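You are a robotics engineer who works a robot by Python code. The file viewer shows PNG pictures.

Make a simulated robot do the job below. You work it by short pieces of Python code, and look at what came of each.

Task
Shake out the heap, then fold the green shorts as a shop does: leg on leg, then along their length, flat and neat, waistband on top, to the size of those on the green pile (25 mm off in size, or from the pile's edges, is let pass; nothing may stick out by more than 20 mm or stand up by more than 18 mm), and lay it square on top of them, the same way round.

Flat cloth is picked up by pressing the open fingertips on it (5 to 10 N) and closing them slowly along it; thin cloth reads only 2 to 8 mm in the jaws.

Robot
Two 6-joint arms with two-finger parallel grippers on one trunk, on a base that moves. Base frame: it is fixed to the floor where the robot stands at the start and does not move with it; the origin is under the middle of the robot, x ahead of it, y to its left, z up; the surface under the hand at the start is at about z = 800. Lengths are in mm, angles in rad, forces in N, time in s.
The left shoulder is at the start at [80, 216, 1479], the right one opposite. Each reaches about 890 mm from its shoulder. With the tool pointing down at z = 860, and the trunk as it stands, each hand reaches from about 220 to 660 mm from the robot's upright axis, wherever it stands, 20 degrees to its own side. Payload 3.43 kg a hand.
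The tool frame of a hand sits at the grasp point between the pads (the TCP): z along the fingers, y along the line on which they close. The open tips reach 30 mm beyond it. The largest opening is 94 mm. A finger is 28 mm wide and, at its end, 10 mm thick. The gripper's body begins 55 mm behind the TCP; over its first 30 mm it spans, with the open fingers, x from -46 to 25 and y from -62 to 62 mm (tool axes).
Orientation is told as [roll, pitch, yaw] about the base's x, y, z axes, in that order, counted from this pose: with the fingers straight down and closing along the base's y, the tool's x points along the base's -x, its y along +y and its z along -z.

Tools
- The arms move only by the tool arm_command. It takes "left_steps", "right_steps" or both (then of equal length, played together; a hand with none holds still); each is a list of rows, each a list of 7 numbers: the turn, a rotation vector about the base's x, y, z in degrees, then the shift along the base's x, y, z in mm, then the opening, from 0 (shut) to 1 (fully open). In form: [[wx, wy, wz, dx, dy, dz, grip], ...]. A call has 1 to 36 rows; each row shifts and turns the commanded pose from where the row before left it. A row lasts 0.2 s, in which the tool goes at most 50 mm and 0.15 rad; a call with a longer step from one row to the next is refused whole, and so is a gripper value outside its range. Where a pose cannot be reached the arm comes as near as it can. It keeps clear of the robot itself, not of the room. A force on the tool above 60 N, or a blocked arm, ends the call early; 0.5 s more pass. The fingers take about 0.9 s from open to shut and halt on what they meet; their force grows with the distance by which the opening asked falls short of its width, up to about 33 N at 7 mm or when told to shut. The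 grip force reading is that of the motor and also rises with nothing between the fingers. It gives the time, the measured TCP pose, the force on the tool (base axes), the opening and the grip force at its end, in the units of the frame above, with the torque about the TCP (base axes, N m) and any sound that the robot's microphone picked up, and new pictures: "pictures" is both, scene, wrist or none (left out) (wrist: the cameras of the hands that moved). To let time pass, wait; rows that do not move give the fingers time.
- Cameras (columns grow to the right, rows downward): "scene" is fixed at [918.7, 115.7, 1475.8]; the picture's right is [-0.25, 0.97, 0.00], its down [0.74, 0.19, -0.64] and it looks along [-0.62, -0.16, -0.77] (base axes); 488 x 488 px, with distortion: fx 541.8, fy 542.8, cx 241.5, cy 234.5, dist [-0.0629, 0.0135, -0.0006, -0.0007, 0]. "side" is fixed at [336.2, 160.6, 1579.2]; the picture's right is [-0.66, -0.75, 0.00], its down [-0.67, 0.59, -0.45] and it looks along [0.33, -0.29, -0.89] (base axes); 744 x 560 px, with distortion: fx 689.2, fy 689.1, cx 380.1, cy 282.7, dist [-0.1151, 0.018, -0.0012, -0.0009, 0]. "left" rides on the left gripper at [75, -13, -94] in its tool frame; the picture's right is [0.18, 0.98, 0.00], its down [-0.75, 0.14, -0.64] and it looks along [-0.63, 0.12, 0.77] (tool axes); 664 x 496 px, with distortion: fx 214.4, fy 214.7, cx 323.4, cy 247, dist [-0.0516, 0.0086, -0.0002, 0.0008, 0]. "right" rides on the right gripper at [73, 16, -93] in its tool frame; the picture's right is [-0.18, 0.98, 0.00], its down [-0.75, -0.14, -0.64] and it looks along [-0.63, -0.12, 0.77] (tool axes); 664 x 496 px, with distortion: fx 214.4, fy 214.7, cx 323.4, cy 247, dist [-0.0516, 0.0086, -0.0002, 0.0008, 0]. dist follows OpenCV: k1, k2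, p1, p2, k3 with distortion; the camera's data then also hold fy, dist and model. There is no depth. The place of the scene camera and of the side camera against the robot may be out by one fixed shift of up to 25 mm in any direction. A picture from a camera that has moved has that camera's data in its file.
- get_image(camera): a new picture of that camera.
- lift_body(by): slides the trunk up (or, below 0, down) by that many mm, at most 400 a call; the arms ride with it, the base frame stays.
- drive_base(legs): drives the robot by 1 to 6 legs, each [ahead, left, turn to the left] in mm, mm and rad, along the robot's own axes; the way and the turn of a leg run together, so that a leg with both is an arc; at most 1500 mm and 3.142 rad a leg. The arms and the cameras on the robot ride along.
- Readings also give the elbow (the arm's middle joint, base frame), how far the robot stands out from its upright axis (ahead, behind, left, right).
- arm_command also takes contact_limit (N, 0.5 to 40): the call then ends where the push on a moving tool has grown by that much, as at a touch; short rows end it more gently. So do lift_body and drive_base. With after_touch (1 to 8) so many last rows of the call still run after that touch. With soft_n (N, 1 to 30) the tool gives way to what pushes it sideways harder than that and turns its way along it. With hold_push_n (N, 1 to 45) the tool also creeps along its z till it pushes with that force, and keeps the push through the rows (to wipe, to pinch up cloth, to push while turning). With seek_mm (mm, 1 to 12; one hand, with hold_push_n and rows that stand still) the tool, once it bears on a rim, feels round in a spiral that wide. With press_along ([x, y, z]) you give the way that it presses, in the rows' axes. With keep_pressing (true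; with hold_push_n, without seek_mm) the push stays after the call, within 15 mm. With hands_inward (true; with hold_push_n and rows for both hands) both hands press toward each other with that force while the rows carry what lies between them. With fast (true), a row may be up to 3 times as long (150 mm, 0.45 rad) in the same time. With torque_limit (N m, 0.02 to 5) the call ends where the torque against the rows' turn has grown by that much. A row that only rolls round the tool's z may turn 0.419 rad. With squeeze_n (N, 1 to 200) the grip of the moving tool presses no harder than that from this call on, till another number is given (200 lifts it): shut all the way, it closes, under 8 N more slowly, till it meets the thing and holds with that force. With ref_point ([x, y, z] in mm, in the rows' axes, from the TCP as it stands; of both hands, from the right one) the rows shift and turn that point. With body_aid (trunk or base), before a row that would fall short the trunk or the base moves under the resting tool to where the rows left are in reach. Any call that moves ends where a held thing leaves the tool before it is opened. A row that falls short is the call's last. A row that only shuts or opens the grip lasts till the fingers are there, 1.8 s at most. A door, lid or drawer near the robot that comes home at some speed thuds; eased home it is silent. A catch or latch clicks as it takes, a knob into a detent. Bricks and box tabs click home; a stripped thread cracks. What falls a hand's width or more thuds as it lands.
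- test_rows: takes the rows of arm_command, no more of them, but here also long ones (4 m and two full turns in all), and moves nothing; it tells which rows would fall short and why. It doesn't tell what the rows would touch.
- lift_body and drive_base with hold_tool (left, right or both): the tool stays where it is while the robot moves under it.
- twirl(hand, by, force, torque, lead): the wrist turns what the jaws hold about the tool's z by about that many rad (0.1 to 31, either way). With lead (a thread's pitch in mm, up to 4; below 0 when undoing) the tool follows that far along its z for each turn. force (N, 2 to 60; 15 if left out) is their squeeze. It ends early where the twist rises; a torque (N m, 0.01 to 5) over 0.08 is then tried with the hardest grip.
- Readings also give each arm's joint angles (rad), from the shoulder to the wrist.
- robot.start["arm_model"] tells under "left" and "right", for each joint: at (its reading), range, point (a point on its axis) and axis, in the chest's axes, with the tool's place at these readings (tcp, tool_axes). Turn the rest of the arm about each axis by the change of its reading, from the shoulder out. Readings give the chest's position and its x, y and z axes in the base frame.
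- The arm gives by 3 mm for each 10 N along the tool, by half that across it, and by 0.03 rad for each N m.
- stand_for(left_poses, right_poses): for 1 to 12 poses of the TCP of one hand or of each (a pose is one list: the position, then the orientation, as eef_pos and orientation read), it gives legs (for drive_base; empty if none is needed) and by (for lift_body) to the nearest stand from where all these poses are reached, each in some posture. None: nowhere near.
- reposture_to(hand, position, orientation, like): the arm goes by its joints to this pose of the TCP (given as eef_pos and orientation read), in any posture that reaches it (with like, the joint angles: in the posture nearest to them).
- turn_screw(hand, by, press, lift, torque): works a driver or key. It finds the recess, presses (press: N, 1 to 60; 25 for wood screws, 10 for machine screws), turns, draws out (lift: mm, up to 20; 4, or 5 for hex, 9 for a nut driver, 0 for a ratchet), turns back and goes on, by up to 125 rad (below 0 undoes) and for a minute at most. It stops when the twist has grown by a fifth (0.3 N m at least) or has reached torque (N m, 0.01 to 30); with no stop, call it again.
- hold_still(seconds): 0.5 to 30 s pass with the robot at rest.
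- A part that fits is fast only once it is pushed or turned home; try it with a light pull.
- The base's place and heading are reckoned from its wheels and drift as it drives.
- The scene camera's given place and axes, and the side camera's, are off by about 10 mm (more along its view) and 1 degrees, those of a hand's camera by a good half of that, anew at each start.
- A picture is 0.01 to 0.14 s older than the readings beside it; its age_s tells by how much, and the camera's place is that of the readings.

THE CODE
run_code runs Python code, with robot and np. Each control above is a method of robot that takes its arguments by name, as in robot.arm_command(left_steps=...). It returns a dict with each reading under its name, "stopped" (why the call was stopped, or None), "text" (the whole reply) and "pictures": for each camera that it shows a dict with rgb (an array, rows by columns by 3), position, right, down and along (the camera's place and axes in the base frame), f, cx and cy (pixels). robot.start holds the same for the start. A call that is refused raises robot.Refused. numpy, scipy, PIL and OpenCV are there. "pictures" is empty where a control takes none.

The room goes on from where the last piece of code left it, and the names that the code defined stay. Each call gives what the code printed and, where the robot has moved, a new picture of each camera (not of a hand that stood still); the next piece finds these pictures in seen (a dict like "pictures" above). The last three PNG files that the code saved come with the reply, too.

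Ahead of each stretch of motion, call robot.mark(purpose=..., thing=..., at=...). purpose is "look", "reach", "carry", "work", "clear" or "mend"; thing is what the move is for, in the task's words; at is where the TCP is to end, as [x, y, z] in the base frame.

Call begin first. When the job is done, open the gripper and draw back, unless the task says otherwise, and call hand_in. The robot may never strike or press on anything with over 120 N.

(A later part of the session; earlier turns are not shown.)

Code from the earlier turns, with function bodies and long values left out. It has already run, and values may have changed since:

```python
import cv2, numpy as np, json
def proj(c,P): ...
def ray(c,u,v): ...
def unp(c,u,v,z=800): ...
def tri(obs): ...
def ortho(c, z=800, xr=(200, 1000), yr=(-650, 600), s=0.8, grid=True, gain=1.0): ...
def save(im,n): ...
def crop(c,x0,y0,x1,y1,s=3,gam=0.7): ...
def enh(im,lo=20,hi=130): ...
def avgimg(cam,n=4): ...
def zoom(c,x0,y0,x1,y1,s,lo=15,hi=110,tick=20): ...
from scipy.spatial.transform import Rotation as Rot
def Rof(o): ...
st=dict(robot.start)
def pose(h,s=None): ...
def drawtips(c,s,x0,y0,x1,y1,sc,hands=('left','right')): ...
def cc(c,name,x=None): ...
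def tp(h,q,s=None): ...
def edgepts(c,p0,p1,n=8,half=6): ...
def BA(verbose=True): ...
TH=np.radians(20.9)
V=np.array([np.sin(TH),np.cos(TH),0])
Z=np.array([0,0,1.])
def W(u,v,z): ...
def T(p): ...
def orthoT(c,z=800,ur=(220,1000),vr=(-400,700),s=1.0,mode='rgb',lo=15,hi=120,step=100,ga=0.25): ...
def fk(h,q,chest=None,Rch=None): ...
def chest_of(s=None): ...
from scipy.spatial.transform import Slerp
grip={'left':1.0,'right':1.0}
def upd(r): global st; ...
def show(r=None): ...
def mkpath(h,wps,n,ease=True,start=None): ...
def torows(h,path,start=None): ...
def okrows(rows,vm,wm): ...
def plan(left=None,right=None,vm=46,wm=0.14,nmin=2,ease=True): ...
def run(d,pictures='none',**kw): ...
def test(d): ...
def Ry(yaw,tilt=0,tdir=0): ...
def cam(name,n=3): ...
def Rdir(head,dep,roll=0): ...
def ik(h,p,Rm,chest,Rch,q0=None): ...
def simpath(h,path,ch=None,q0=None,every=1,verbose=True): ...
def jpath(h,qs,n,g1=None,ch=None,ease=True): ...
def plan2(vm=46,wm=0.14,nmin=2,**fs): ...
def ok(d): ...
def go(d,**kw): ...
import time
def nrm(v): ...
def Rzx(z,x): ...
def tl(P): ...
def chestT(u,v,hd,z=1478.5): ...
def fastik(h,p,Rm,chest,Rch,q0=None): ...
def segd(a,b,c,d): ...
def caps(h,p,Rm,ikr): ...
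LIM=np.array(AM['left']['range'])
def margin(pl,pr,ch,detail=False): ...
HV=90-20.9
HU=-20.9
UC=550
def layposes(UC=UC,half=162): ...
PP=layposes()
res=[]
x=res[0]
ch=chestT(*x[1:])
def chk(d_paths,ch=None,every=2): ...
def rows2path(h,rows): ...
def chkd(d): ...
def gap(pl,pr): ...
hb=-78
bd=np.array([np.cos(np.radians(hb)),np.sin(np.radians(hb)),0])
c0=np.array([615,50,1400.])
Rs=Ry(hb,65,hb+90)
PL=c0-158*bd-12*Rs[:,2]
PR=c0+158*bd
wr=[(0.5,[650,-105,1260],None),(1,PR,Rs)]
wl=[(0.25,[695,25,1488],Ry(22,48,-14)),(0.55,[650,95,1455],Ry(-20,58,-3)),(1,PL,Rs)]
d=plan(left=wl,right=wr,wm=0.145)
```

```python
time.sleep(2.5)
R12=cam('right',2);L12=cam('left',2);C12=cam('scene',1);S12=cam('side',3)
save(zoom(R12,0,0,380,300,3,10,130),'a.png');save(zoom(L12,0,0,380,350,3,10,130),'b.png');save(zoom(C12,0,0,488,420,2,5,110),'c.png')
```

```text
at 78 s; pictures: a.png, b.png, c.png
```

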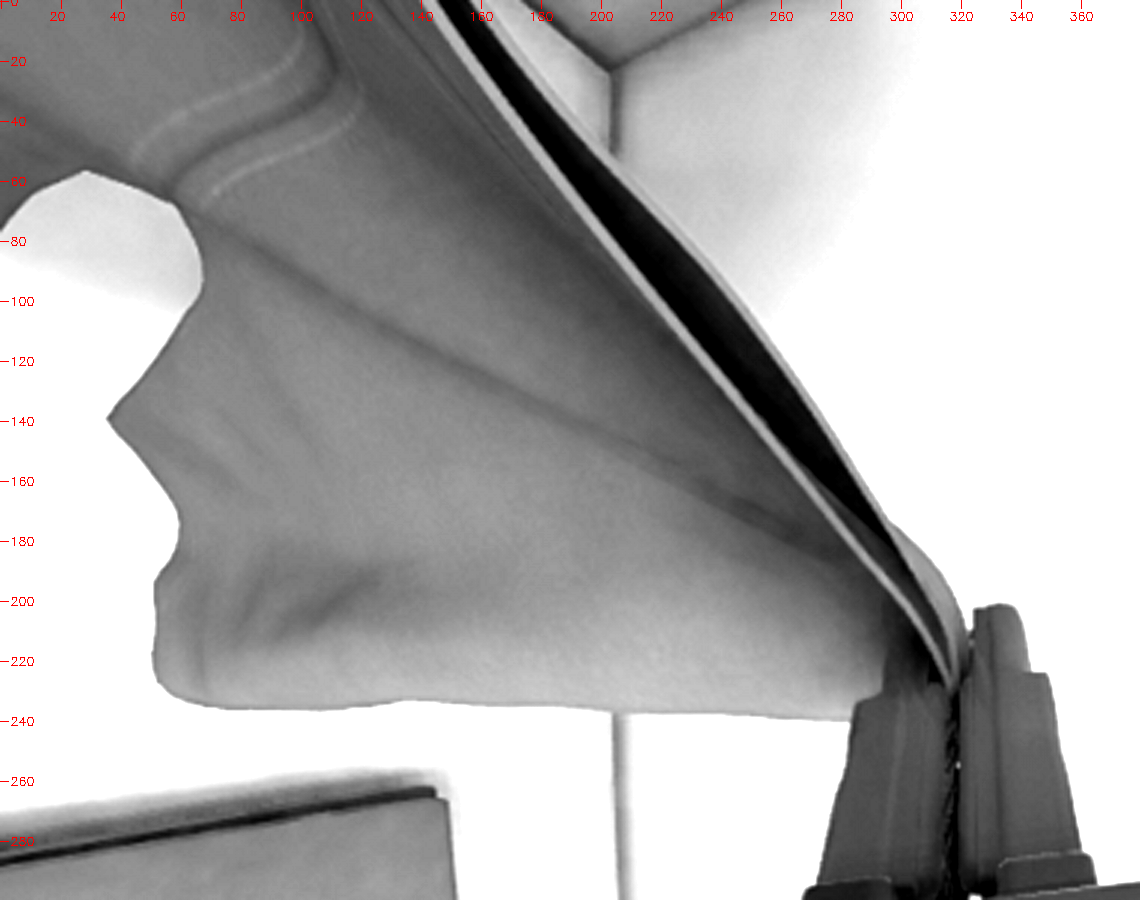

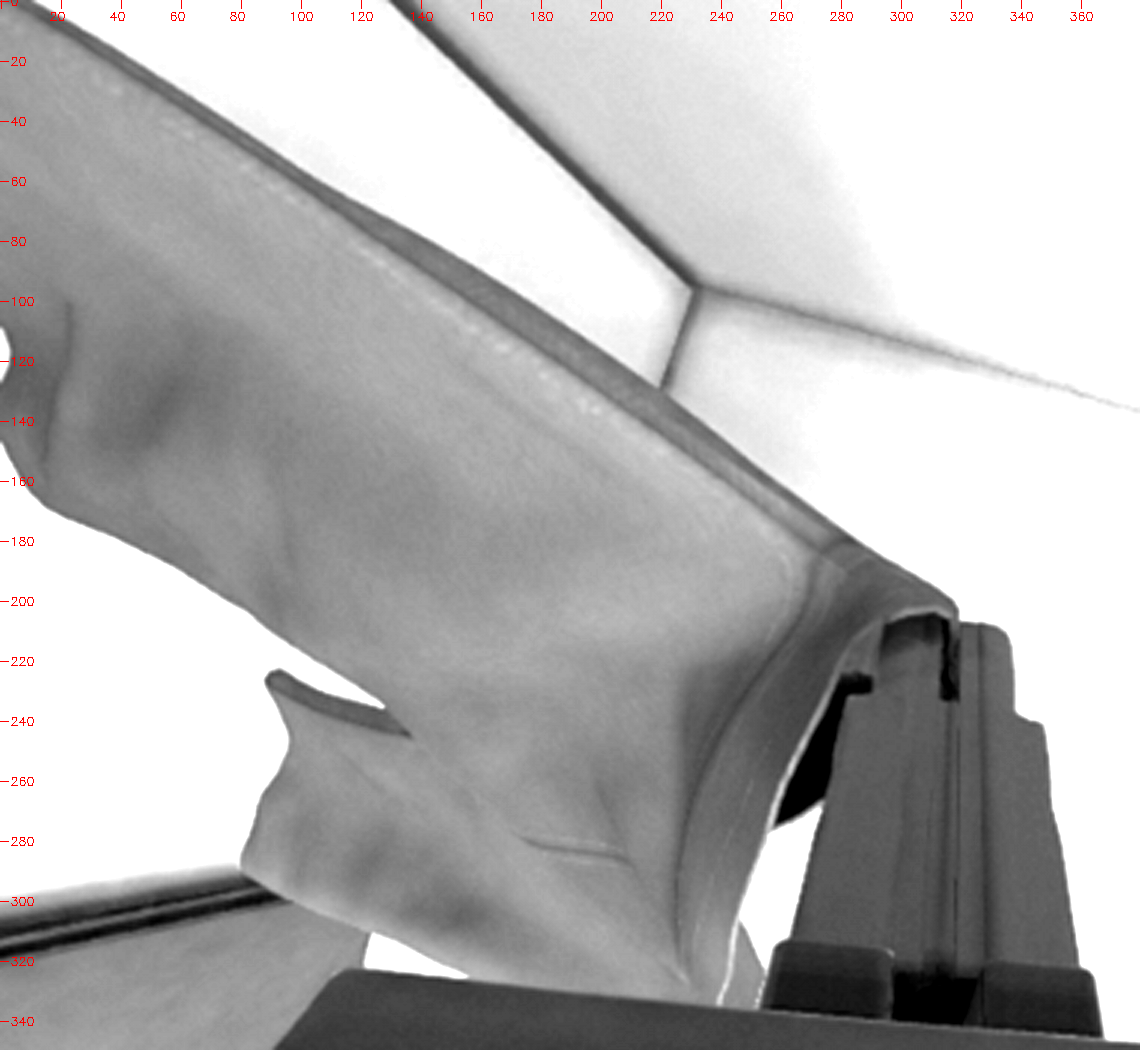

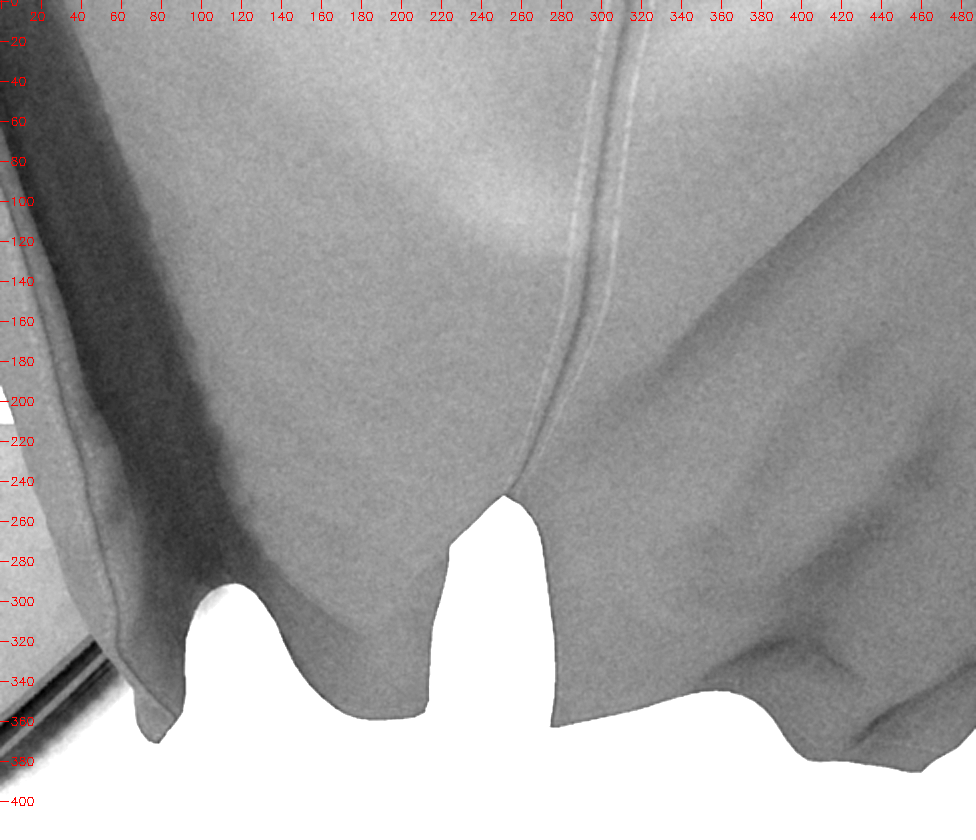

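```python
fw=np.array([np.cos(np.radians(hb+90)),np.sin(np.radians(hb+90)),0])
def row(dp,g=0,w=(0,0,0)): return [float(x) for x in (*w,*dp,g)]
seq=[45*Z+15*fw,40*Z+15*fw,0*Z,-125*Z+35*fw,0*Z,125*Z-55*fw,0*Z,-125*Z+55*fw,0*Z,125*Z-55*fw,0*Z,-125*Z+55*fw,0*Z,25*Z-35*fw,15*Z-20*fw,0*Z]
dl=[row(s-(5*bd if i<2 else 0)) for i,s in enumerate(seq)]; dr=[row(s+(5*bd if i<2 else 0)) for i,s in enumerate(seq)]
d={'left':dl,'right':dr}; chkd(d)
robot.mark(purpose='work',thing='shake out the green shorts',at=(pose('left')[0]+np.sum(np.array(dl)[:,3:6],0)).tolist())
r=go(d,fast=True)
time.sleep(2.5)
```

```text
worst (np.float64(-4.50979070155535), 5, {'leftj5': -5})
16 rows: left hand would fall short: row 6, 7, 10, 11 (row 6: joint 5 at its end (1 is at the shoulder); short by 5.0 mm and 0.0 rad; another posture of the arm reaches the last pose; with body_aid the robot looks for a place from which the rows are in reach)
NOT RUN
at 78 s; pictures: scene, side
```

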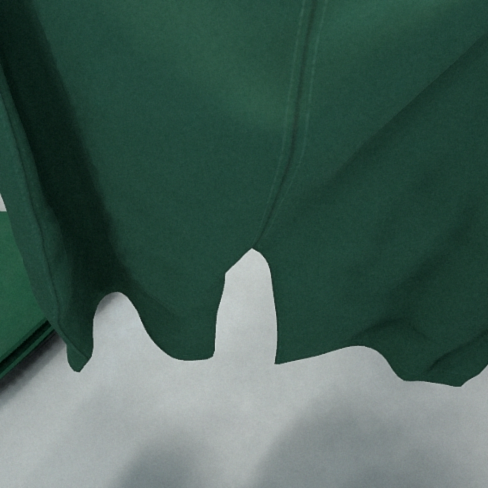

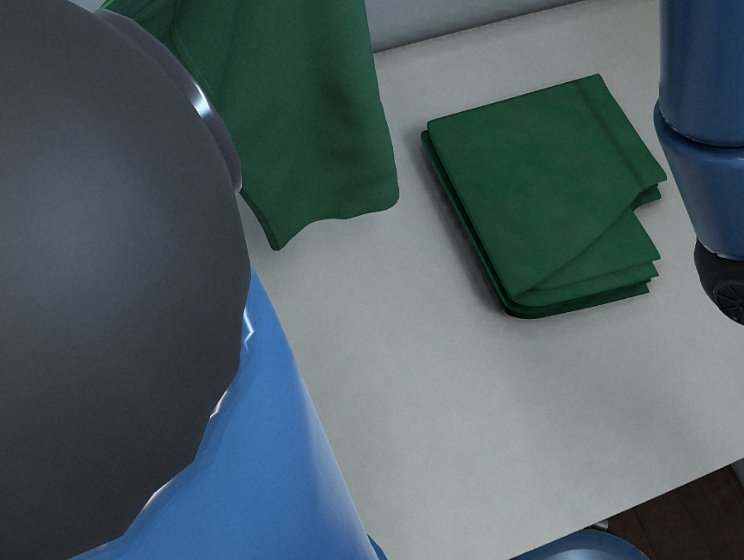

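```python
wv=bd*4.0  # raises the fingers' pitch a little
print(Rot.from_rotvec(np.radians(wv)).as_matrix()@Rs[:,2],Rs[:,2])
seq=[45*Z+30*fw,40*Z+35*fw,0*Z,-125*Z-40*fw,0*Z,125*Z+45*fw,0*Z,-125*Z-45*fw,0*Z,125*Z+45*fw,0*Z,-125*Z-45*fw,0*Z,0*Z]
dl=[row(s-(5*bd if i<2 else 0),0,wv if i<2 else (0,0,0)) for i,s in enumerate(seq)]; dr=[row(s+(5*bd if i<2 else 0),0,wv if i<2 else (0,0,0)) for i,s in enumerate(seq)]
d={'left':dl,'right':dr}; chkd(d)
robot.mark(purpose='work',thing='shake out the green shorts',at=(pose('left')[0]+np.sum(np.array(dl)[:,3:6],0)).tolist())
r=go(d,fast=True)
time.sleep(2.5)
```

```text
[ 0.91  0.19 -0.36] [ 0.89  0.19 -0.42]
worst (np.float64(39.655439113188166), 3, {'leftj3': 40})
14 rows: every row is in reach
left W [ 595.4  217.  1365.2] T [ 478.8  415.1 1365.2] o [ 1.27 -0.   -1.36] F [-2.8, -2.0, -0.5] w 1.9 gf 32.8 q [-0.12  0.35  0.    2.37 -0.31 -1.47 -1.44]
right W [ 676.3 -108.  1359. ] T [ 670.3  140.4 1359. ] o [ 1.27  0.   -1.36] F [-4.5, 6.6, -0.2] w 6.8 gf 8.2 q [-0.16  0.49  0.    2.07  0.05 -1.29  1.54]
base [0.6, 3.7, 0.003] chest [2.7, 0.3, 1478.5] t 81.9
at 82 s; pictures: scene, right, left, side
```

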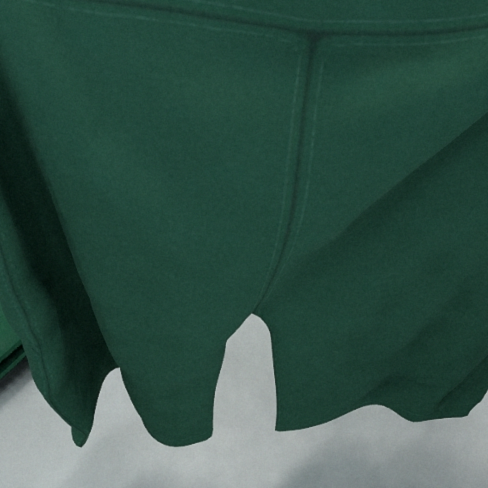

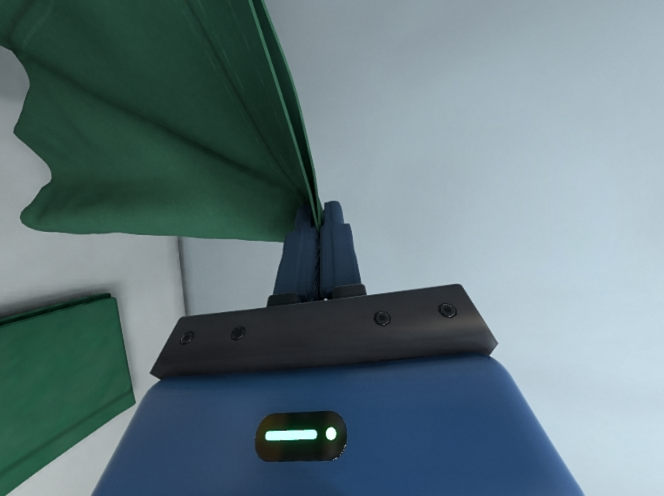

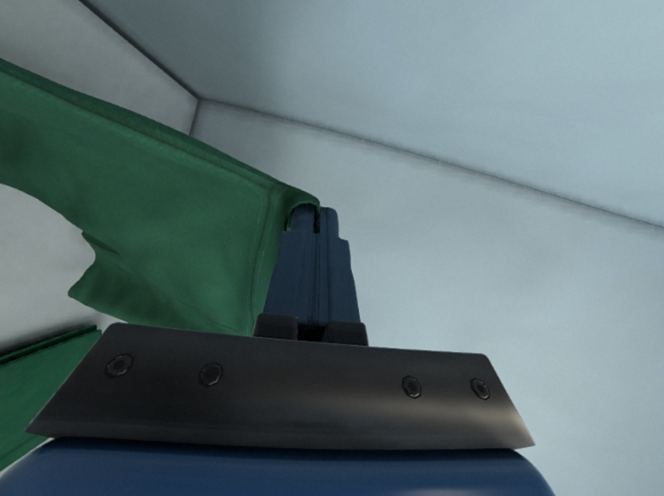

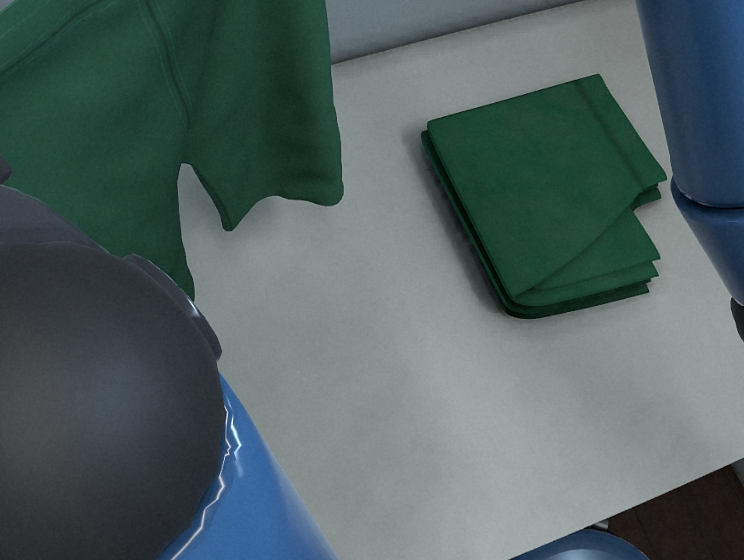

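```python
time.sleep(1)
C13=cam('scene',1);S13=cam('side',3)
print('crotch',tri([(C13,252,313),(S13,184,163)]),'hem in',tri([(C13,211,437),(S13,230,231)]))
print(gap(pose('left'),pose('right')))
def RL(t,lean): return Rot.from_rotvec(-V*np.radians(lean)).as_matrix()@Ry(HU,t,HV)
HALF=166
WP=[(618,1330),(560,1262),(430,1135),(300,1010),(190,905),(140,860),(100,846)]
def build(UC,tl,ll,tr,lr):
    out=[]
    for (v,z),a,b,c,e in zip(WP,tl,ll,tr,lr):
        Rl=RL(a,b);Rr=RL(c,e); out.append(((W(UC-HALF,v,z)-12*Rl[:,2],Rl),(W(UC+HALF,v,z),Rr)))
    return out
best=[]
for u0 in (10,30,50,70):
  for v0 in (25,75,125):
    for hd in (25,32,40,48):
      for zc in (1478,1430):
        ch=chestT(u0,v0,hd,zc); ms=[];sel=[]
        for (v,z),tr,tls in zip(WP,[70,64,54,44,36,31,28],[(66,74),(66,74),(60,70),(48,58),(34,44),(26,34),(22,30)]):
            bb=(-1e9,)
            for a in tls:
                for b in (-12,0,12):
                    Rl=RL(a,b);m=margin((W(UC-HALF,v,z)-12*Rl[:,2],Rl),(W(UC+HALF,v,z),RL(tr,0)),ch)
                    if m>bb[0]: bb=(m,a,b)
            ms.append(bb[0]);sel.append(bb[1:])
            if bb[0]<-5: break
        best.append((round(min(ms)),u0,v0,hd,zc,sel,np.round(ms).tolist()))
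best.sort(key=lambda x:-x[0])
for b in best[:6]: print(b)
```

```text
crotch (array([ 701.54,   44.91, 1087.07]), [np.float64(3.2938894460080936), np.float64(3.2938894460081376)]) hem in (array([741.4 ,  13.41, 889.32]), [np.float64(1.9509456231774067), np.float64(1.9509456231774256)])
334.6991087908147
(3, 70, 75, 32, 1478, [(66, -12), (74, 12), (70, 12), (48, 12), (34, -12), (26, -12), (22, -12)], [36.0, 78.0, 37.0, 18.0, 10.0, 7.0, 3.0])
(-1, 30, 125, 32, 1478, [(74, 12), (74, 12), (70, 12), (48, 12), (44, -12), (34, 0), (22, 0)], [61.0, 60.0, 21.0, 3.0, 9.0, 4.0, -1.0])
(-5, 30, 25, 48, 1430, [(66, -12), (74, 12), (60, 12), (48, 12), (34, 12)], [47.0, 96.0, 55.0, 20.0, -5.0])
(-5, 30, 125, 32, 1430, [(74, 12), (74, 12), (70, 12), (48, 12)], [60.0, 54.0, 14.0, -5.0])
(-6, 10, 75, 48, 1430, [(74, 0), (74, 12), (60, 12), (48, 12)], [75.0, 82.0, 42.0, -6.0])
(-6, 70, 25, 48, 1478, [(66, 12), (74, 0), (60, 12), (48, 0), (34, -12), (26, -12)], [75.0, 95.0, 49.0, 19.0, -1.0, -6.0])
at 88 s; pictures: none, as the robot has not moved
```

```python
def mapto(P,Rm,ch_from,ch_to):
    M=ch_to[1]@ch_from[1].T
    return ch_to[0]+M@(P-ch_from[0]),M@Rm
def test_hyp(seqs,ch):
    cur=chest_of(); d={}
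    for h,ps in seqs.items():
        d[h]=torows(h,[(*mapto(p[0],p[1],ch,cur),grip[h]) for p in ps])
    r=robot.test_rows(**{h+'_steps':v for h,v in d.items()}); print(r['text'] if isinstance(r,dict) else r)
TLs=[72,72,66,52,38,30,25];LLs=[6,8,10,8,0,-4,-6];TRs=[70,64,54,44,36,31,28];LRs=[0]*7
for stn in [(65,75,33,1478.5),(50,100,32,1478.5),(45,80,35,1478.5)]:
    ch=chestT(*stn); PP=build(UC,TLs,LLs,TRs,LRs)
    print(stn)
    for a,b in PP: print('  ',margin(a,b,ch,True))
    test_hyp({'left':[a for a,b in PP],'right':[b for a,b in PP]},ch)
```

```text
(65, 75, 33, 1478.5)
   (np.float64(38.85077499398633), {'leftj5': 72, 'rightelb': 39, 'rightwall': 75})
   (np.float64(70.65931809644117), {'leftj5': 71, 'leftcol': 90})
   (np.float64(33.95208282824704), {'leftj5': 34, 'leftcol': 53, 'arms': 67})
   (np.float64(10.989464441742047), {'leftj5': 11, 'leftcol': 22, 'arms': 22})
   (np.float64(1.5807926718728993), {'leftj5': 32, 'leftcol': 2, 'arms': 10})
   (np.float64(-3.2647349504182444), {'leftcol': -3, 'arms': 28})
   (np.float64(-7.299208568330442), {'leftcol': -7, 'arms': 26})
left hand would fall short: row 4, 5, 6, 7 (row 4: the arm would meet the robot's body; short by 26.0 mm and 0.035 rad; no clear posture reaches the last pose from here; it does with the base -141.0 mm ahead and -141.0 to the left; with body_aid the robot looks for a place from which the rows are in reach)
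(50, 100, 32, 1478.5)
   (np.float64(52.9050773808375), {'leftj5': 65, 'leftwall': 88, 'rightelb': 53, 'rightwall': 75})
   (np.float64(61.313853345394385), {'leftj5': 61, 'leftcol': 87})
   (np.float64(23.942885981493724), {'leftj5': 24, 'leftcol': 49, 'arms': 52})
   (np.float64(5.760423359522182), {'leftj5': 6, 'leftcol': 18, 'arms': 7})
   (np.float64(-0.5140123641708101), {'leftj5': 34, 'leftcol': -1, 'arms': 8})
   (np.float64(-3.51695184369612), {'leftcol': -4, 'arms': 33})
   (np.float64(0.028216099853125343), {'leftcol': 0, 'arms': 33})
left hand would fall short: row 4, 5, 6, 7 (row 4: the arm would meet the robot's body; short by 50.0 mm and 0.07 rad; no clear posture reaches the last pose from here; it does with the base -141.0 mm ahead and -141.0 to the left; with body_aid the robot looks for a place from which the rows are in reach)
(45, 80, 35, 1478.5)
   (np.float64(22.917841525785), {'rightelb': 23})
   (np.float64(70.21383002120807), {'leftj5': 70, 'leftcol': 93, 'rightelb': 109, 'arms': 109})
   (np.float64(36.04059069528147), {'leftj5': 36, 'leftcol': 50, 'arms': 57})
   (np.float64(13.38776202500145), {'leftj5': 17, 'leftcol': 20, 'arms': 13})
   (np.float64(0.6187404854516103), {'leftcol': 1, 'arms': 11})
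   (np.float64(-2.3912012965245424), {'leftcol': -2, 'arms': 35})
   (np.float64(0.5214669757054367), {'leftcol': 1, 'arms': 34})
left hand would fall short: row 4, 5, 6, 7 (row 4: the arm would meet the robot's body; short by 37.0 mm and 0.052 rad; no clear posture reaches the last pose from here; it does with the base -141.0 mm ahead and -141.0 to the left; with body_aid the robot looks for a place from which the rows are in reach)
at 92 s; pictures: scene, side
```

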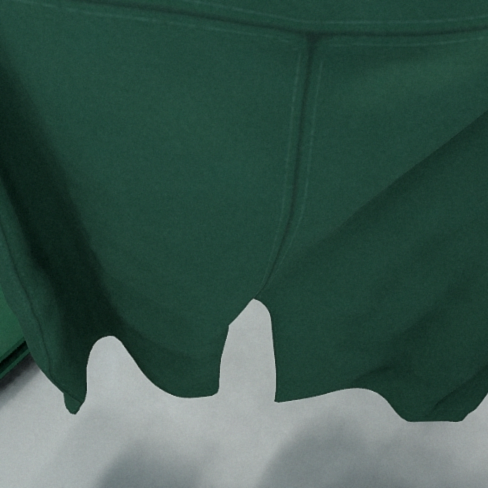

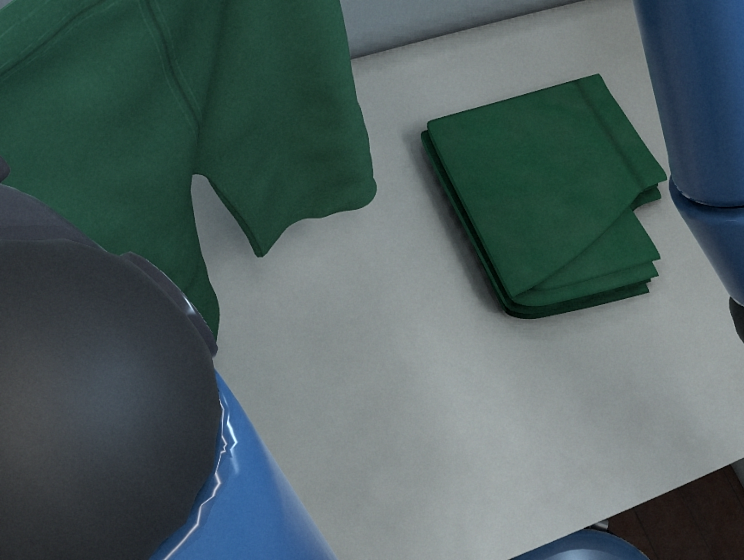

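```python
import re
def probe(h,ps):
    rows=torows(h,[(p,Rm,grip[h]) for p,Rm in ps])
    r=robot.test_rows(**{h+'_steps':rows}); t=r['text'] if isinstance(r,dict) else r
    m=re.search(r'short: row ([\d, ]+)',t)
    return (set(int(x)-1 for x in m.group(1).replace(',',' ').split()) if m else set()),t
cur=chest_of()
for zt in (835,950):
    print('z',zt)
    for x in (200,250,300,350,400):
        ys=list(range(350,-201,-50))
        ps=[(np.array([520,300,1000.]),Ry(0))]+[(np.array([x,y,zt],float),Ry(0)) for y in ys]
        bad,t=probe('left',ps)
        print(x,' '.join(('%5d'%y if i+1 not in bad else '    X') for i,y in enumerate(ys)),t[t.find('(row'):][:60])
```

```text
z 835
200     X     X     X     X     X     X     X     X     X     X     X     X (row 2: the arm would meet the robot's body; short by 102.0 
250     X     X     X     X     X     X     X     X     X     X     X     X (row 2: the arm would meet the robot's body; short by 44.0 m
300   350   300   250   200   150   100    50     0   -50  -100     X     X (row 12: the arm would meet the robot's body; short by 31.0 
350   350   300   250   200   150   100    50     0   -50  -100  -150     X (row 13: the arm would meet the robot's body; short by 4.0 m
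400   350   300   250   200   150   100    50     0   -50  -100  -150  -200 h
z 950
200     X     X     X     X     X     X     X     X     X     X     X     X (row 2: the arm would meet the robot's body; short by 91.0 m
250     X     X     X     X     X     X     X     X     X     X     X     X (row 2: the arm would meet the robot's body; short by 42.0 m
300   350   300   250   200   150   100    50     0   -50     X     X     X (row 11: the arm would meet the other arm; short by 11.0 mm 
350   350   300   250   200   150   100    50     0   -50  -100     X     X (row 12: the arm would meet the other arm; short by 52.0 mm 
400   350   300   250   200   150   100    50     0   -50  -100  -150     X (row 13: the arm would meet the other arm; short by 38.0 mm
at 94 s; pictures: scene, side
```

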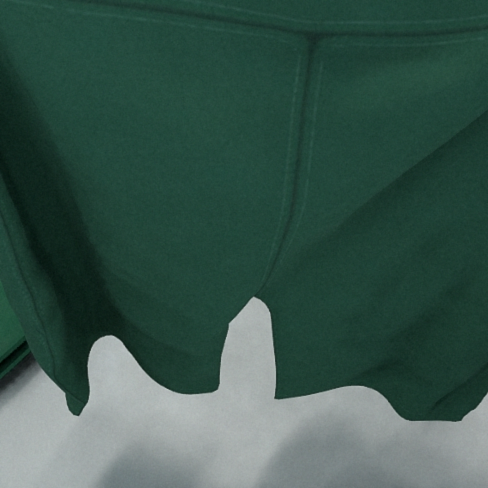

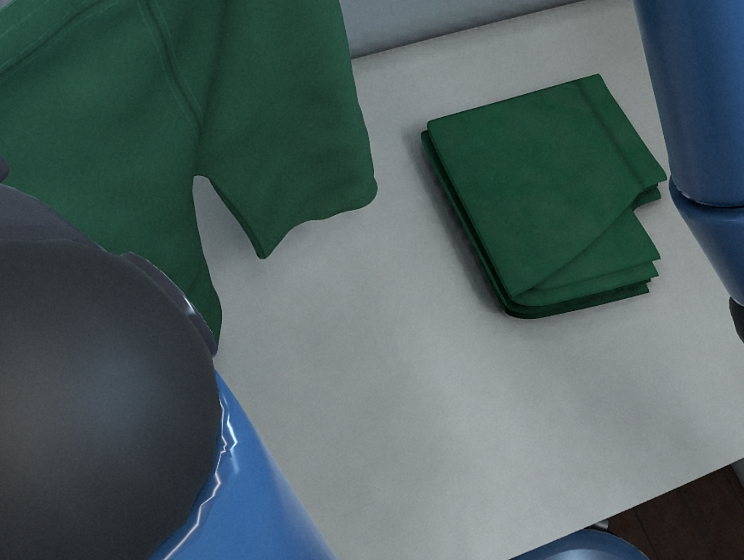

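```python
for p,Rm in [((250,100,860),Ry(0)),((220,80,860),Ry(0)),((250,216,860),Ry(0)),((250,216,860),Ry(90)),((250,216,860),Ry(-90)),((250,350,860),Ry(0)),((280,216,860),Ry(0)),((250,0,860),Ry(0)),((250,100,860),Ry(0,20,180)),((300,100,860),Ry(0,20,0))]:
    bad,t=probe('left',[(np.array([450,200,1000.]),Ry(0)),(np.array(p,float),Rm)])
    k=fastik('left',np.array(p,float),Rm,*cur)
    print(p,np.round(k[0],2),k[2].round(),k[3].round(),t[:150])
```

```text
(250, 100, 860) [-0.6  -0.41  0.    1.89 -0.   -1.48  0.6 ] [  -8.  277. 1131.] [ 250.  100. 1065.] every row is in reach
(220, 80, 860) [-0.78 -0.43  0.    1.9  -0.   -1.47  0.78] [  -3.  299. 1134.] [ 220.   80. 1065.] every row is in reach
(250, 216, 860) [ 0.   -0.5   0.    1.94 -0.   -1.44 -0.  ] [ -60.  216. 1143.] [ 250.  216. 1065.] every row is in reach
(250, 216, 860) [ 0.   -0.5   0.    1.94 -0.   -1.44  1.57] [ -60.  216. 1143.] [ 250.  216. 1065.] every row is in reach
(250, 216, 860) [ 0.   -0.5   0.    1.94 -0.   -1.44 -1.57] [ -60.  216. 1143.] [ 250.  216. 1065.] every row is in reach
(250, 350, 860) [ 0.67 -0.38  0.    1.87  0.   -1.49 -0.67] [   5.  155. 1128.] [ 250.  350. 1065.] left hand would fall short: row 2 (row 2: the arm would meet the robot's body; short by 54.0 mm and 0.0 rad; no clear posture reaches the last pose fr
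(280, 216, 860) [ 0.   -0.42  0.    1.9  -0.   -1.47 -0.  ] [ -33.  216. 1133.] [ 280.  216. 1065.] every row is in reach
(250, 0, 860) [-0.91 -0.22  0.    1.74 -0.   -1.52  0.91] [  56.  249. 1117.] [ 250.    0. 1065.] every row is in reach
(250, 100, 860) [-0.45 -0.23  0.    1.72  0.15 -1.8   0.46] [  38.  237. 1117.] [ 320.  100. 1053.] every row is in reach
(300, 100, 860) [-0.66 -0.44  0.    1.87 -0.23 -1.16  0.73] [ -14.  290. 1135.] [ 230.  100. 1053.] every row is in reach
at 94 s; pictures: scene, side
```

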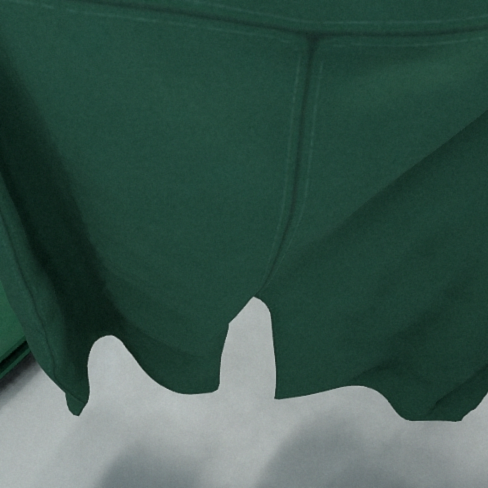

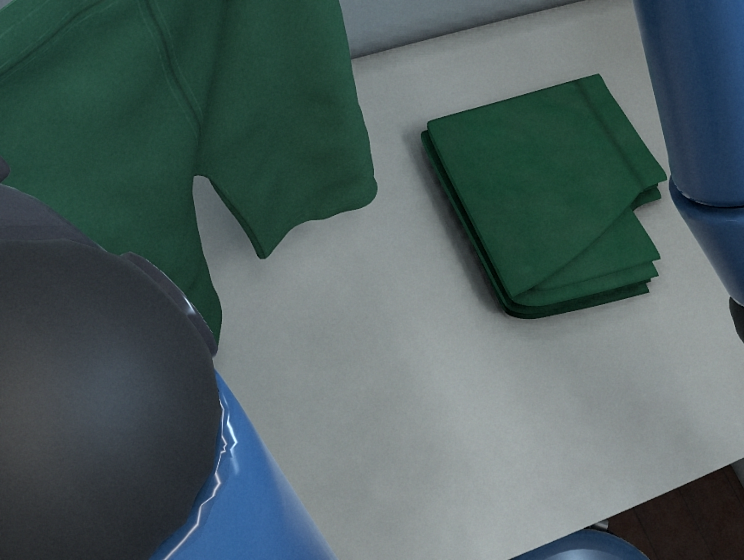

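```python
def margin(pl,pr,ch,detail=False):
    m={}; C={}
    for h,pp in(('left',pl),('right',pr)):
        if pp is None: continue
        r=fastik(h,pp[0],pp[1],*ch)
        if r is None: return (-999,{h:'reach'}) if detail else -999
        q=r[0]; idx=[0,1,3,4,5,6]
        jm=np.minimum(q-LIM[:,0],LIM[:,1]-q)[idx]; m[h+'j%d'%idx[int(jm.argmin())]]=jm.min()*200-5
        m[h+'elb']=(q[3]-0.25)*200; m[h+'sing']=(abs(q[5])-0.1)*200
        C[h]=caps(h,pp[0],pp[1],r)
        m[h+'tab']=min(r[2][2]-58-845,r[3][2]-48-845)
        m[h+'wall']=min(671-(x@V)-rad for a,b,rad in C[h][:5] for x in(a,b))
        c0=ch[0]
        def dax(a,b):
            a=a[:2]-c0[:2];e=b[:2]-c0[:2]-a;t=np.clip(-(a@e)/(e@e+1e-9),0,1);return np.linalg.norm(a+t*e)
        ds=[dax(a,b)-rad-145 for a,b,rad in C[h][1:]]; m[h+'col%d'%int(np.argmin(ds))]=min(ds)
    if len(C)==2: m['arms']=min(segd(a,b,c,d)-r1-r2 for a,b,r1 in C['left'] for c,d,r2 in C['right'] if np.linalg.norm(a-c)<800)
    mm=min(m.values())
    return (mm,{k:round(v) for k,v in m.items() if v<mm+40}) if detail else mm
WP=[(600,1330),(420,1135),(290,1010),(185,905),(100,846)]
best=[]
for u0 in (30,60,85):
  for v0 in (-200,-150,-100,-50,0):
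    for hd in (45,55,65,75):
      for zc in (1478,1400):
        ch=chestT(u0,v0,hd,zc); ms=[];sel=[]
        for (v,z),trs,tls in list(zip(WP,[(76,),(60,),(46,),(36,),(28,)],[(72,),(56,66),(42,54),(28,40),(18,28)]))[::-1]:
            bb=(-1e9,)
            for a in tls:
                for b in (-10,8):
                    Rl=RL(a,b);m=margin((W(UC-HALF,v,z)-12*Rl[:,2],Rl),(W(UC+HALF,v,z),RL(trs[0],0)),ch)
                    if m>bb[0]: bb=(m,a,b)
            ms.append(bb[0]);sel.append(bb[1:])
            if bb[0]<-15: break
        best.append((round(min(ms)),u0,v0,hd,zc,sel,np.round(ms).tolist()))
best.sort(key=lambda x:-x[0])
for b in best[:8]: print(b)
```

```text
(-16, 60, -150, 65, 1400, [(18, -10)], [-16.0])
(-16, 60, -50, 45, 1478, [(18, -10)], [-16.0])
(-17, 60, -50, 45, 1400, [(18, -10)], [-17.0])
(-17, 85, -200, 75, 1400, [(18, -10)], [-17.0])
(-17, 85, -150, 65, 1478, [(18, -10)], [-17.0])
(-18, 60, -100, 55, 1400, [(18, -10)], [-18.0])
(-20, 30, -200, 75, 1400, [(18, 8)], [-20.0])
(-20, 30, -150, 65, 1478, [(18, 8)], [-20.0])
at 94 s; pictures: none, as the robot has not moved
```

```python
import itertools
def bestpose(v,z,ch,tls,lls,trs,lrs,UC_=None):
    UC_=UC_ or UC; bb=(-1e9,)
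    for a,b,c,e in itertools.product(tls,lls,trs,lrs):
        Rl=RL(a,b);m=margin((W(UC_-HALF,v,z)-12*Rl[:,2],Rl),(W(UC_+HALF,v,z),RL(c,e)),ch,True)
        if m[0]>bb[0]: bb=(round(m[0]),a,b,c,e,m[1])
    return bb
out=[]
for u0 in (-30,10,50,85):
  for v0 in (-250,-150,-50,50,150):
    for hd in (20,35,50,65):
      for zc in (1478,1380):
        out.append((bestpose(100,846,chestT(u0,v0,hd,zc),(15,25),(-12,0),(25,),(0,15)),u0,v0,hd,zc))
out.sort(key=lambda x:-x[0][0])
for o in out[:14]: print(o)
```

```text
((62, 15, 0, 25, 15, {'leftj3': 102, 'leftelb': 64, 'leftcol0': 62, 'arms': 79}), -30, -250, 65, 1380)
((54, 15, -12, 25, 15, {'leftj5': 54, 'leftcol0': 68, 'arms': 77}), 10, -250, 50, 1380)
((49, 25, -12, 25, 0, {'leftj3': 89, 'leftelb': 51, 'leftcol0': 49, 'arms': 58}), 10, -250, 65, 1380)
((46, 15, -12, 25, 0, {'leftj5': 64, 'leftcol0': 53, 'rightj3': 84, 'rightelb': 46, 'arms': 71}), -30, -150, 50, 1380)
((44, 15, -12, 25, 15, {'leftcol0': 44, 'rightelb': 59}), 85, -250, 50, 1478)
((42, 15, -12, 25, 0, {'leftelb': 64, 'leftcol0': 42}), 85, -250, 65, 1478)
((39, 15, 0, 25, 15, {'leftj5': 48, 'leftcol0': 39}), 85, -250, 35, 1380)
((38, 15, -12, 25, 15, {'leftj5': 38, 'leftcol0': 49}), 50, -250, 50, 1380)
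((38, 15, -12, 25, 15, {'leftj5': 66, 'leftcol0': 38, 'arms': 70}), 50, -250, 65, 1380)
((33, 15, 0, 25, 15, {'leftcol0': 33}), 50, -250, 65, 1478)
((31, 15, 0, 25, 15, {'leftj5': 31, 'leftcol0': 36, 'rightelb': 43}), 50, -150, 20, 1380)
((30, 15, 0, 25, 15, {'leftj5': 57, 'leftcol0': 30}), 85, -250, 50, 1380)
((30, 15, 0, 25, 15, {'leftj5': 30, 'leftcol0': 35}), 85, -150, 20, 1380)
((29, 15, 0, 25, 15, {'leftj5': 44, 'leftcol0': 29}), 10, -150, 35, 1380)
at 94 s; pictures: none, as the robot has not moved
```

```python
OPT={600:(1335,(72,),(6,),(76,),(0,)),430:(1140,(58,66),(8,),(58,),(0,10)),300:(1010,(42,52),(-8,8),(44,),(0,12)),190:(905,(28,38),(-10,4),(34,),(0,14)),100:(846,(16,24),(-10,0),(26,),(0,14))}
tab={}
for u0 in (20,60,85):
  for hd in (35,45,55):
    for zc in (1478,1420):
      for v0 in (-250,-200,-150,-100,-50,0,50):
        ch=chestT(u0,v0,hd,zc)
        tab[(u0,hd,zc,v0)]={v:bestpose(v,o[0],ch,*o[1:]) for v,o in OPT.items() if not((v==600 and v0<-100) or (v==100 and v0>-100))}
o1=sorted([(min(t[v][0] for v in (600,430,300)),k) for k,t in tab.items() if 600 in t],reverse=True)
o2=sorted([(min(t[v][0] for v in (300,190,100)),k) for k,t in tab.items() if 100 in t],reverse=True)
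print(o1[:10]);print(o2[:10])
for v,x in tab[o1[0][1]].items(): print(v,x)
for v,x in tab[o2[0][1]].items(): print(v,x)
```

```text
[(5, (60, 55, 1420, -50)), (3, (60, 55, 1478, -50)), (3, (60, 45, 1478, 0)), (2, (85, 45, 1478, 0)), (1, (85, 55, 1478, -50)), (1, (85, 55, 1420, -50)), (1, (60, 45, 1420, 0)), (0, (85, 45, 1420, 0)), (0, (60, 35, 1478, 50)), (-3, (85, 35, 1478, 50))]
[(39, (60, 55, 1420, -250)), (37, (20, 55, 1420, -200)), (31, (85, 55, 1420, -250)), (29, (60, 45, 1420, -200)), (29, (20, 55, 1478, -150)), (26, (85, 45, 1478, -200)), (26, (60, 55, 1478, -200)), (26, (60, 35, 1420, -150)), (26, (20, 45, 1420, -150)), (25, (85, 55, 1478, -250))]
600 (75, 72, 6, 76, 0, {'leftj5': 101, 'leftwall': 106, 'rightj3': 113, 'rightelb': 75, 'rightwall': 98})
430 (39, 58, 8, 58, 10, {'leftj5': 66, 'leftcol0': 39})
300 (5, 42, -8, 44, 0, {'leftj5': 16, 'leftcol0': 5})
190 (-17, 28, -10, 34, 0, {'leftcol0': -17})
430 (-999, 58, 8, 58, 0, {'right': 'reach'})
300 (72, 42, -8, 44, 12, {'leftj5': 78, 'leftcol0': 88, 'rightj3': 110, 'rightelb': 72})
190 (57, 28, -10, 34, 14, {'leftj5': 69, 'leftcol0': 57, 'arms': 94})
100 (39, 16, -10, 26, 14, {'leftj5': 72, 'leftcol0': 39})
at 94 s; pictures: none, as the robot has not moved
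```

```python
def LP(v,z,a,b,c,e,UC_=None):
    UC_=UC_ or UC; Rl=RL(a,b); return ((W(UC_-HALF,v,z)-12*Rl[:,2],Rl),(W(UC_+HALF,v,z),RL(c,e)))
H1=[LP(588,1350,72,4,76,0),LP(575,1285,70,5,71,0),LP(500,1205,64,6,64,3),LP(420,1128,57,5,57,7),LP(335,1045,47,0,48,11)]
H2=[H1[-1],LP(270,985,40,-5,42,11),LP(205,922,32,-8,35,11),LP(160,875,26,-7,30,9),LP(100,848,22,-5,26,7)]
for stn,HH in [((50,-25,50,1478.5),H1),((50,-195,50,1478.5),H2),((50,-25,50,1440),H1),((50,-195,50,1440),H2)]:
    ch=chestT(*stn);print(stn,[margin(a,b,ch,True)[1] for a,b in HH])
    test_hyp({'left':[a for a,b in HH],'right':[b for a,b in HH]},ch)
```

```text
(50, -25, 50, 1478.5) [{'leftj5': 95, 'rightj3': 110, 'rightelb': 72, 'rightwall': 110}, {'leftj5': 102, 'leftcol0': 106, 'rightj3': 105, 'rightelb': 67}, {'leftj5': 85, 'leftcol0': 60}, {'leftj5': 66, 'leftcol0': 28}, {'leftj5': 44, 'leftcol0': 8}]
every row is in reach
(50, -195, 50, 1478.5) [{'right': 'reach'}, {'leftj5': 86, 'leftcol0': 52, 'rightj3': 85, 'rightelb': 47}, {'leftcol0': 41, 'rightelb': 54}, {'right': 'reach'}, {'leftcol0': 17, 'rightelb': 35}]
right hand would fall short: row 1 (row 1: the arm is stretched; short by 5.0 mm and 0.0 rad; another posture of the arm reaches the last pose; with body_aid the robot looks for a place from which the rows are in reach)
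(50, -25, 50, 1440) [{'leftj5': 86, 'leftwall': 118, 'rightj3': 120, 'rightelb': 82, 'rightwall': 110}, {'leftj5': 92, 'leftcol0': 117, 'rightj3': 123, 'rightelb': 85, 'rightwall': 119}, {'leftj5': 74, 'leftcol0': 68}, {'leftj5': 53, 'leftcol0': 32}, {'leftj5': 29, 'leftcol0': 9}]
every row is in reach
(50, -195, 50, 1440) [{'leftj5': 84, 'leftcol0': 71, 'rightj3': 100, 'rightelb': 62}, {'leftj5': 68, 'leftcol0': 53}, {'leftj5': 63, 'leftcol0': 40}, {'leftcol0': 31}, {'leftcol0': 15}]
every row is in reach
at 94 s; pictures: scene, side
```

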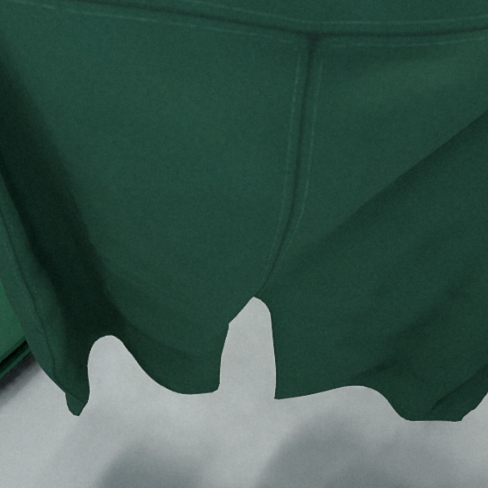

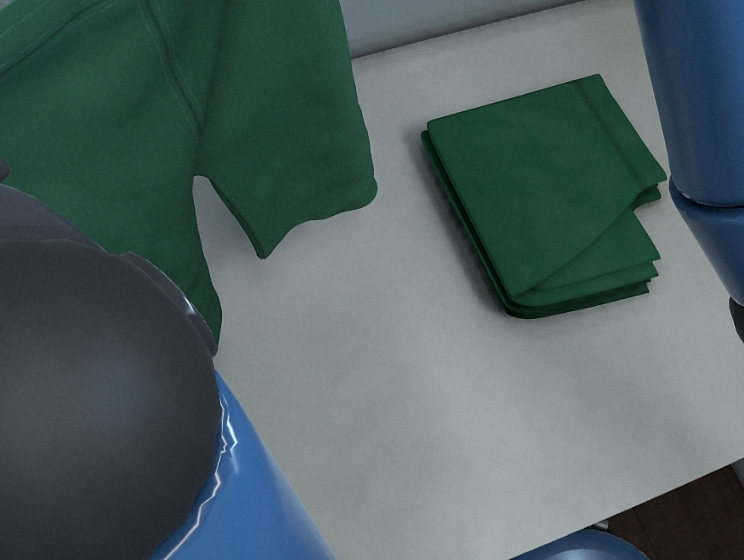

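```python
def legto(u,v,hd):
    x,y,a=st['robot x, y, heading']; c=np.array(st['chest position'])
    t=W(u,v,0); da=np.radians(hd)-TH-np.arctan2(st['chest axes'][0][1],st['chest axes'][0][0])
    dl=Rot.from_euler('z',-a).as_matrix()@np.array([t[0]-c[0],t[1]-c[1],0])
    if abs(da)>1e-4:
        Vm=np.array([[np.sin(da),-(1-np.cos(da))],[1-np.cos(da),np.sin(da)]])/da; dl=np.linalg.solve(Vm,dl[:2])
    return [float(dl[0]),float(dl[1]),float(da)]
def stance():
    c,Rc_=chest_of(); return T(c).round(1),round(np.degrees(np.arctan2(Rc_[1,0],Rc_[0,0])+TH),2)
ch1=chestT(50,-25,50,1440); cur=chest_of()
a,b=LP(585,1345,72,4,76,0)
al=mapto(*a,ch1,cur);br=mapto(*b,ch1,cur); print(al[0],br[0])
d=plan(left=[(1,*al)],right=[(1,*br)],vm=35,wm=0.1); chkd(d)
print([round(gap(a_,b_)) for a_,b_ in zip(rows2path('left',d['left']),rows2path('right',d['right']))])
robot.mark(purpose='carry',thing='green shorts to the left end of the free table, to lay them flat',at=a[0].tolist())
r=go(d)
if r and not r['stopped']:
    lg=legto(50,-25,50);print(lg)
    r=upd(robot.drive_base(legs=[lg])); show(r); print(stance())
```

```text
[ 675.6   129.39 1385.96] [ 897.91 -117.8  1381.91]
worst (np.float64(39.99782995447292), 0, {'leftj3': 40})
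[332, 329, 326, 324, 323, 325, 327, 330, 332]
9 rows: every row is in reach
left W [ 674.5  129.8 1387.1] T [ 583.8  361.9 1387.1] o [ 1.26 -0.07 -0.87] F [-2.3, -0.7, -1.2] w 1.9 gf 33.0 q [-0.44  0.7   0.    1.77 -1.03 -1.55 -0.9 ]
right W [ 896.8 -118.3 1382.4] T [ 880.   209.4 1382.4] o [ 1.33  0.   -0.88] F [-5.3, 5.2, -2.1] w 6.5 gf 8.6 q [ 0.04  1.18  0.    0.69  0.98 -0.91  0.62]
base [0.4, 3.7, 0.003] chest [0.9, 0.0, 1478.5] t 96.6
[25.485663434863024, -49.747891497100234, 0.5078908123303499]
left W [ 568.1  393.7 1387.2] T [ 390.3  570.5 1387.2] o [ 1.26 -0.07 -0.38] F [-1.0, -0.1, -0.6] w 1.9 gf 33.2 q [-0.44  0.7   0.    1.77 -1.03 -1.55 -0.91]
right W [ 881.7  281.2 1382.8] T [ 723.4  577.2 1382.8] o [ 1.33  0.   -0.38] F [-6.1, 1.1, -2.3] w 6.5 gf 8.7 q [ 0.04  1.18  0.    0.7   0.97 -0.91  0.62]
base [35.1, -40.7, 0.497] chest [37.7, -41.1, 1478.5] t 99.1
(array([  49.9,  -24.9, 1478.5]), np.float64(49.33))
at 100 s; pictures: scene, right, left, side
```

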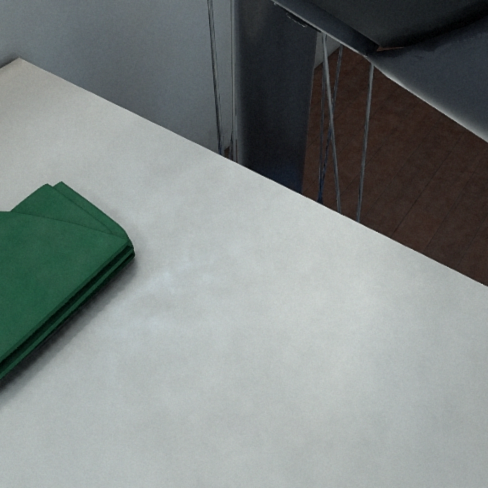

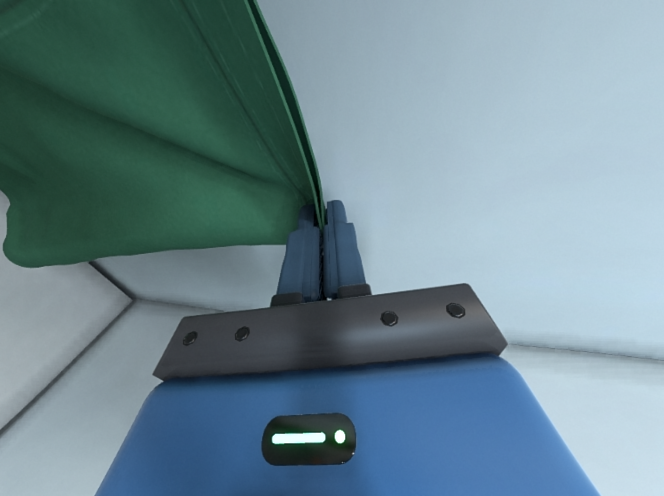

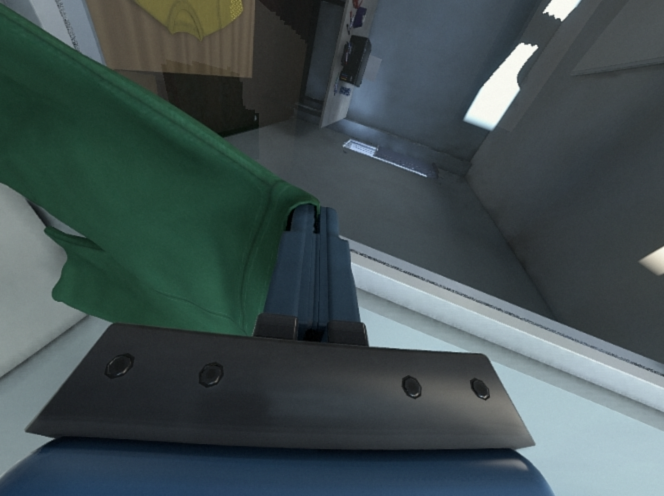

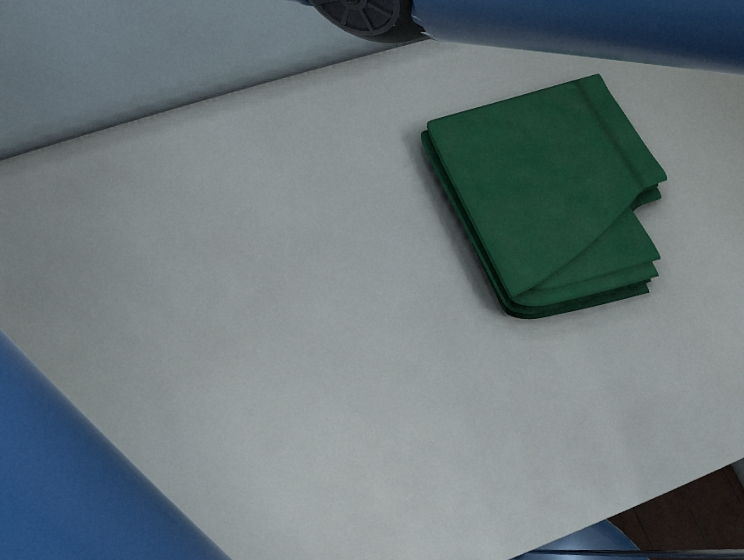

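```python
Sbg=cam('side',4);Cbg=cam('scene',4)
robot.mark(purpose='work',thing='lay the green shorts flat on the table',at=H1[-1][0][0].tolist())
r=upd(robot.lift_body(by=-40)); show(r)
p,Rm=pose('right'); ch=chest_of(); a=st['robot x, y, heading'][2]
for dv in ([-50,150,0],[120,-130,0]):
    dv=np.array(dv,float)
    def D(x): return np.linalg.norm(p+x-205*Rm[:,2]-(ch[0]+ch[1]@np.array([79.6,-215.6,0])))-684
    print('floor axes',round(D(dv)),'robot axes',round(D(Rot.from_euler('z',a).as_matrix()@dv)), robot.test_rows(right_steps=[row(dv)])['text'][:110])
```

```text
left W [ 568.4  393.1 1347.5] T [ 390.8  570.  1347.5] o [ 1.26 -0.07 -0.38] F [-1.6, -0.3, -1.3] w 1.9 gf 32.6 q [-0.44  0.7   0.    1.77 -1.03 -1.55 -0.9 ]
right W [ 881.7  280.9 1342.9] T [ 723.5  577.  1342.9] o [ 1.33  0.   -0.38] F [-7.2, 2.4, -2.7] w 6.5 gf 8.0 q [ 0.04  1.18  0.    0.7   0.97 -0.91  0.62]
base [35.2, -40.6, 0.497] chest [37.6, -40.8, 1439.4] t 105.7
floor axes 19 robot axes -58 right hand would fall short: row 1 (row 1: the arm is stretched; short by 59.0 mm and 0.0 rad; no clear postur
floor axes 52 robot axes 117 right hand would fall short: row 1 (row 1: the arm is stretched; short by 111.0 mm and 0.0 rad; no clear postu
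at 107 s; pictures: scene, right, left, side
```

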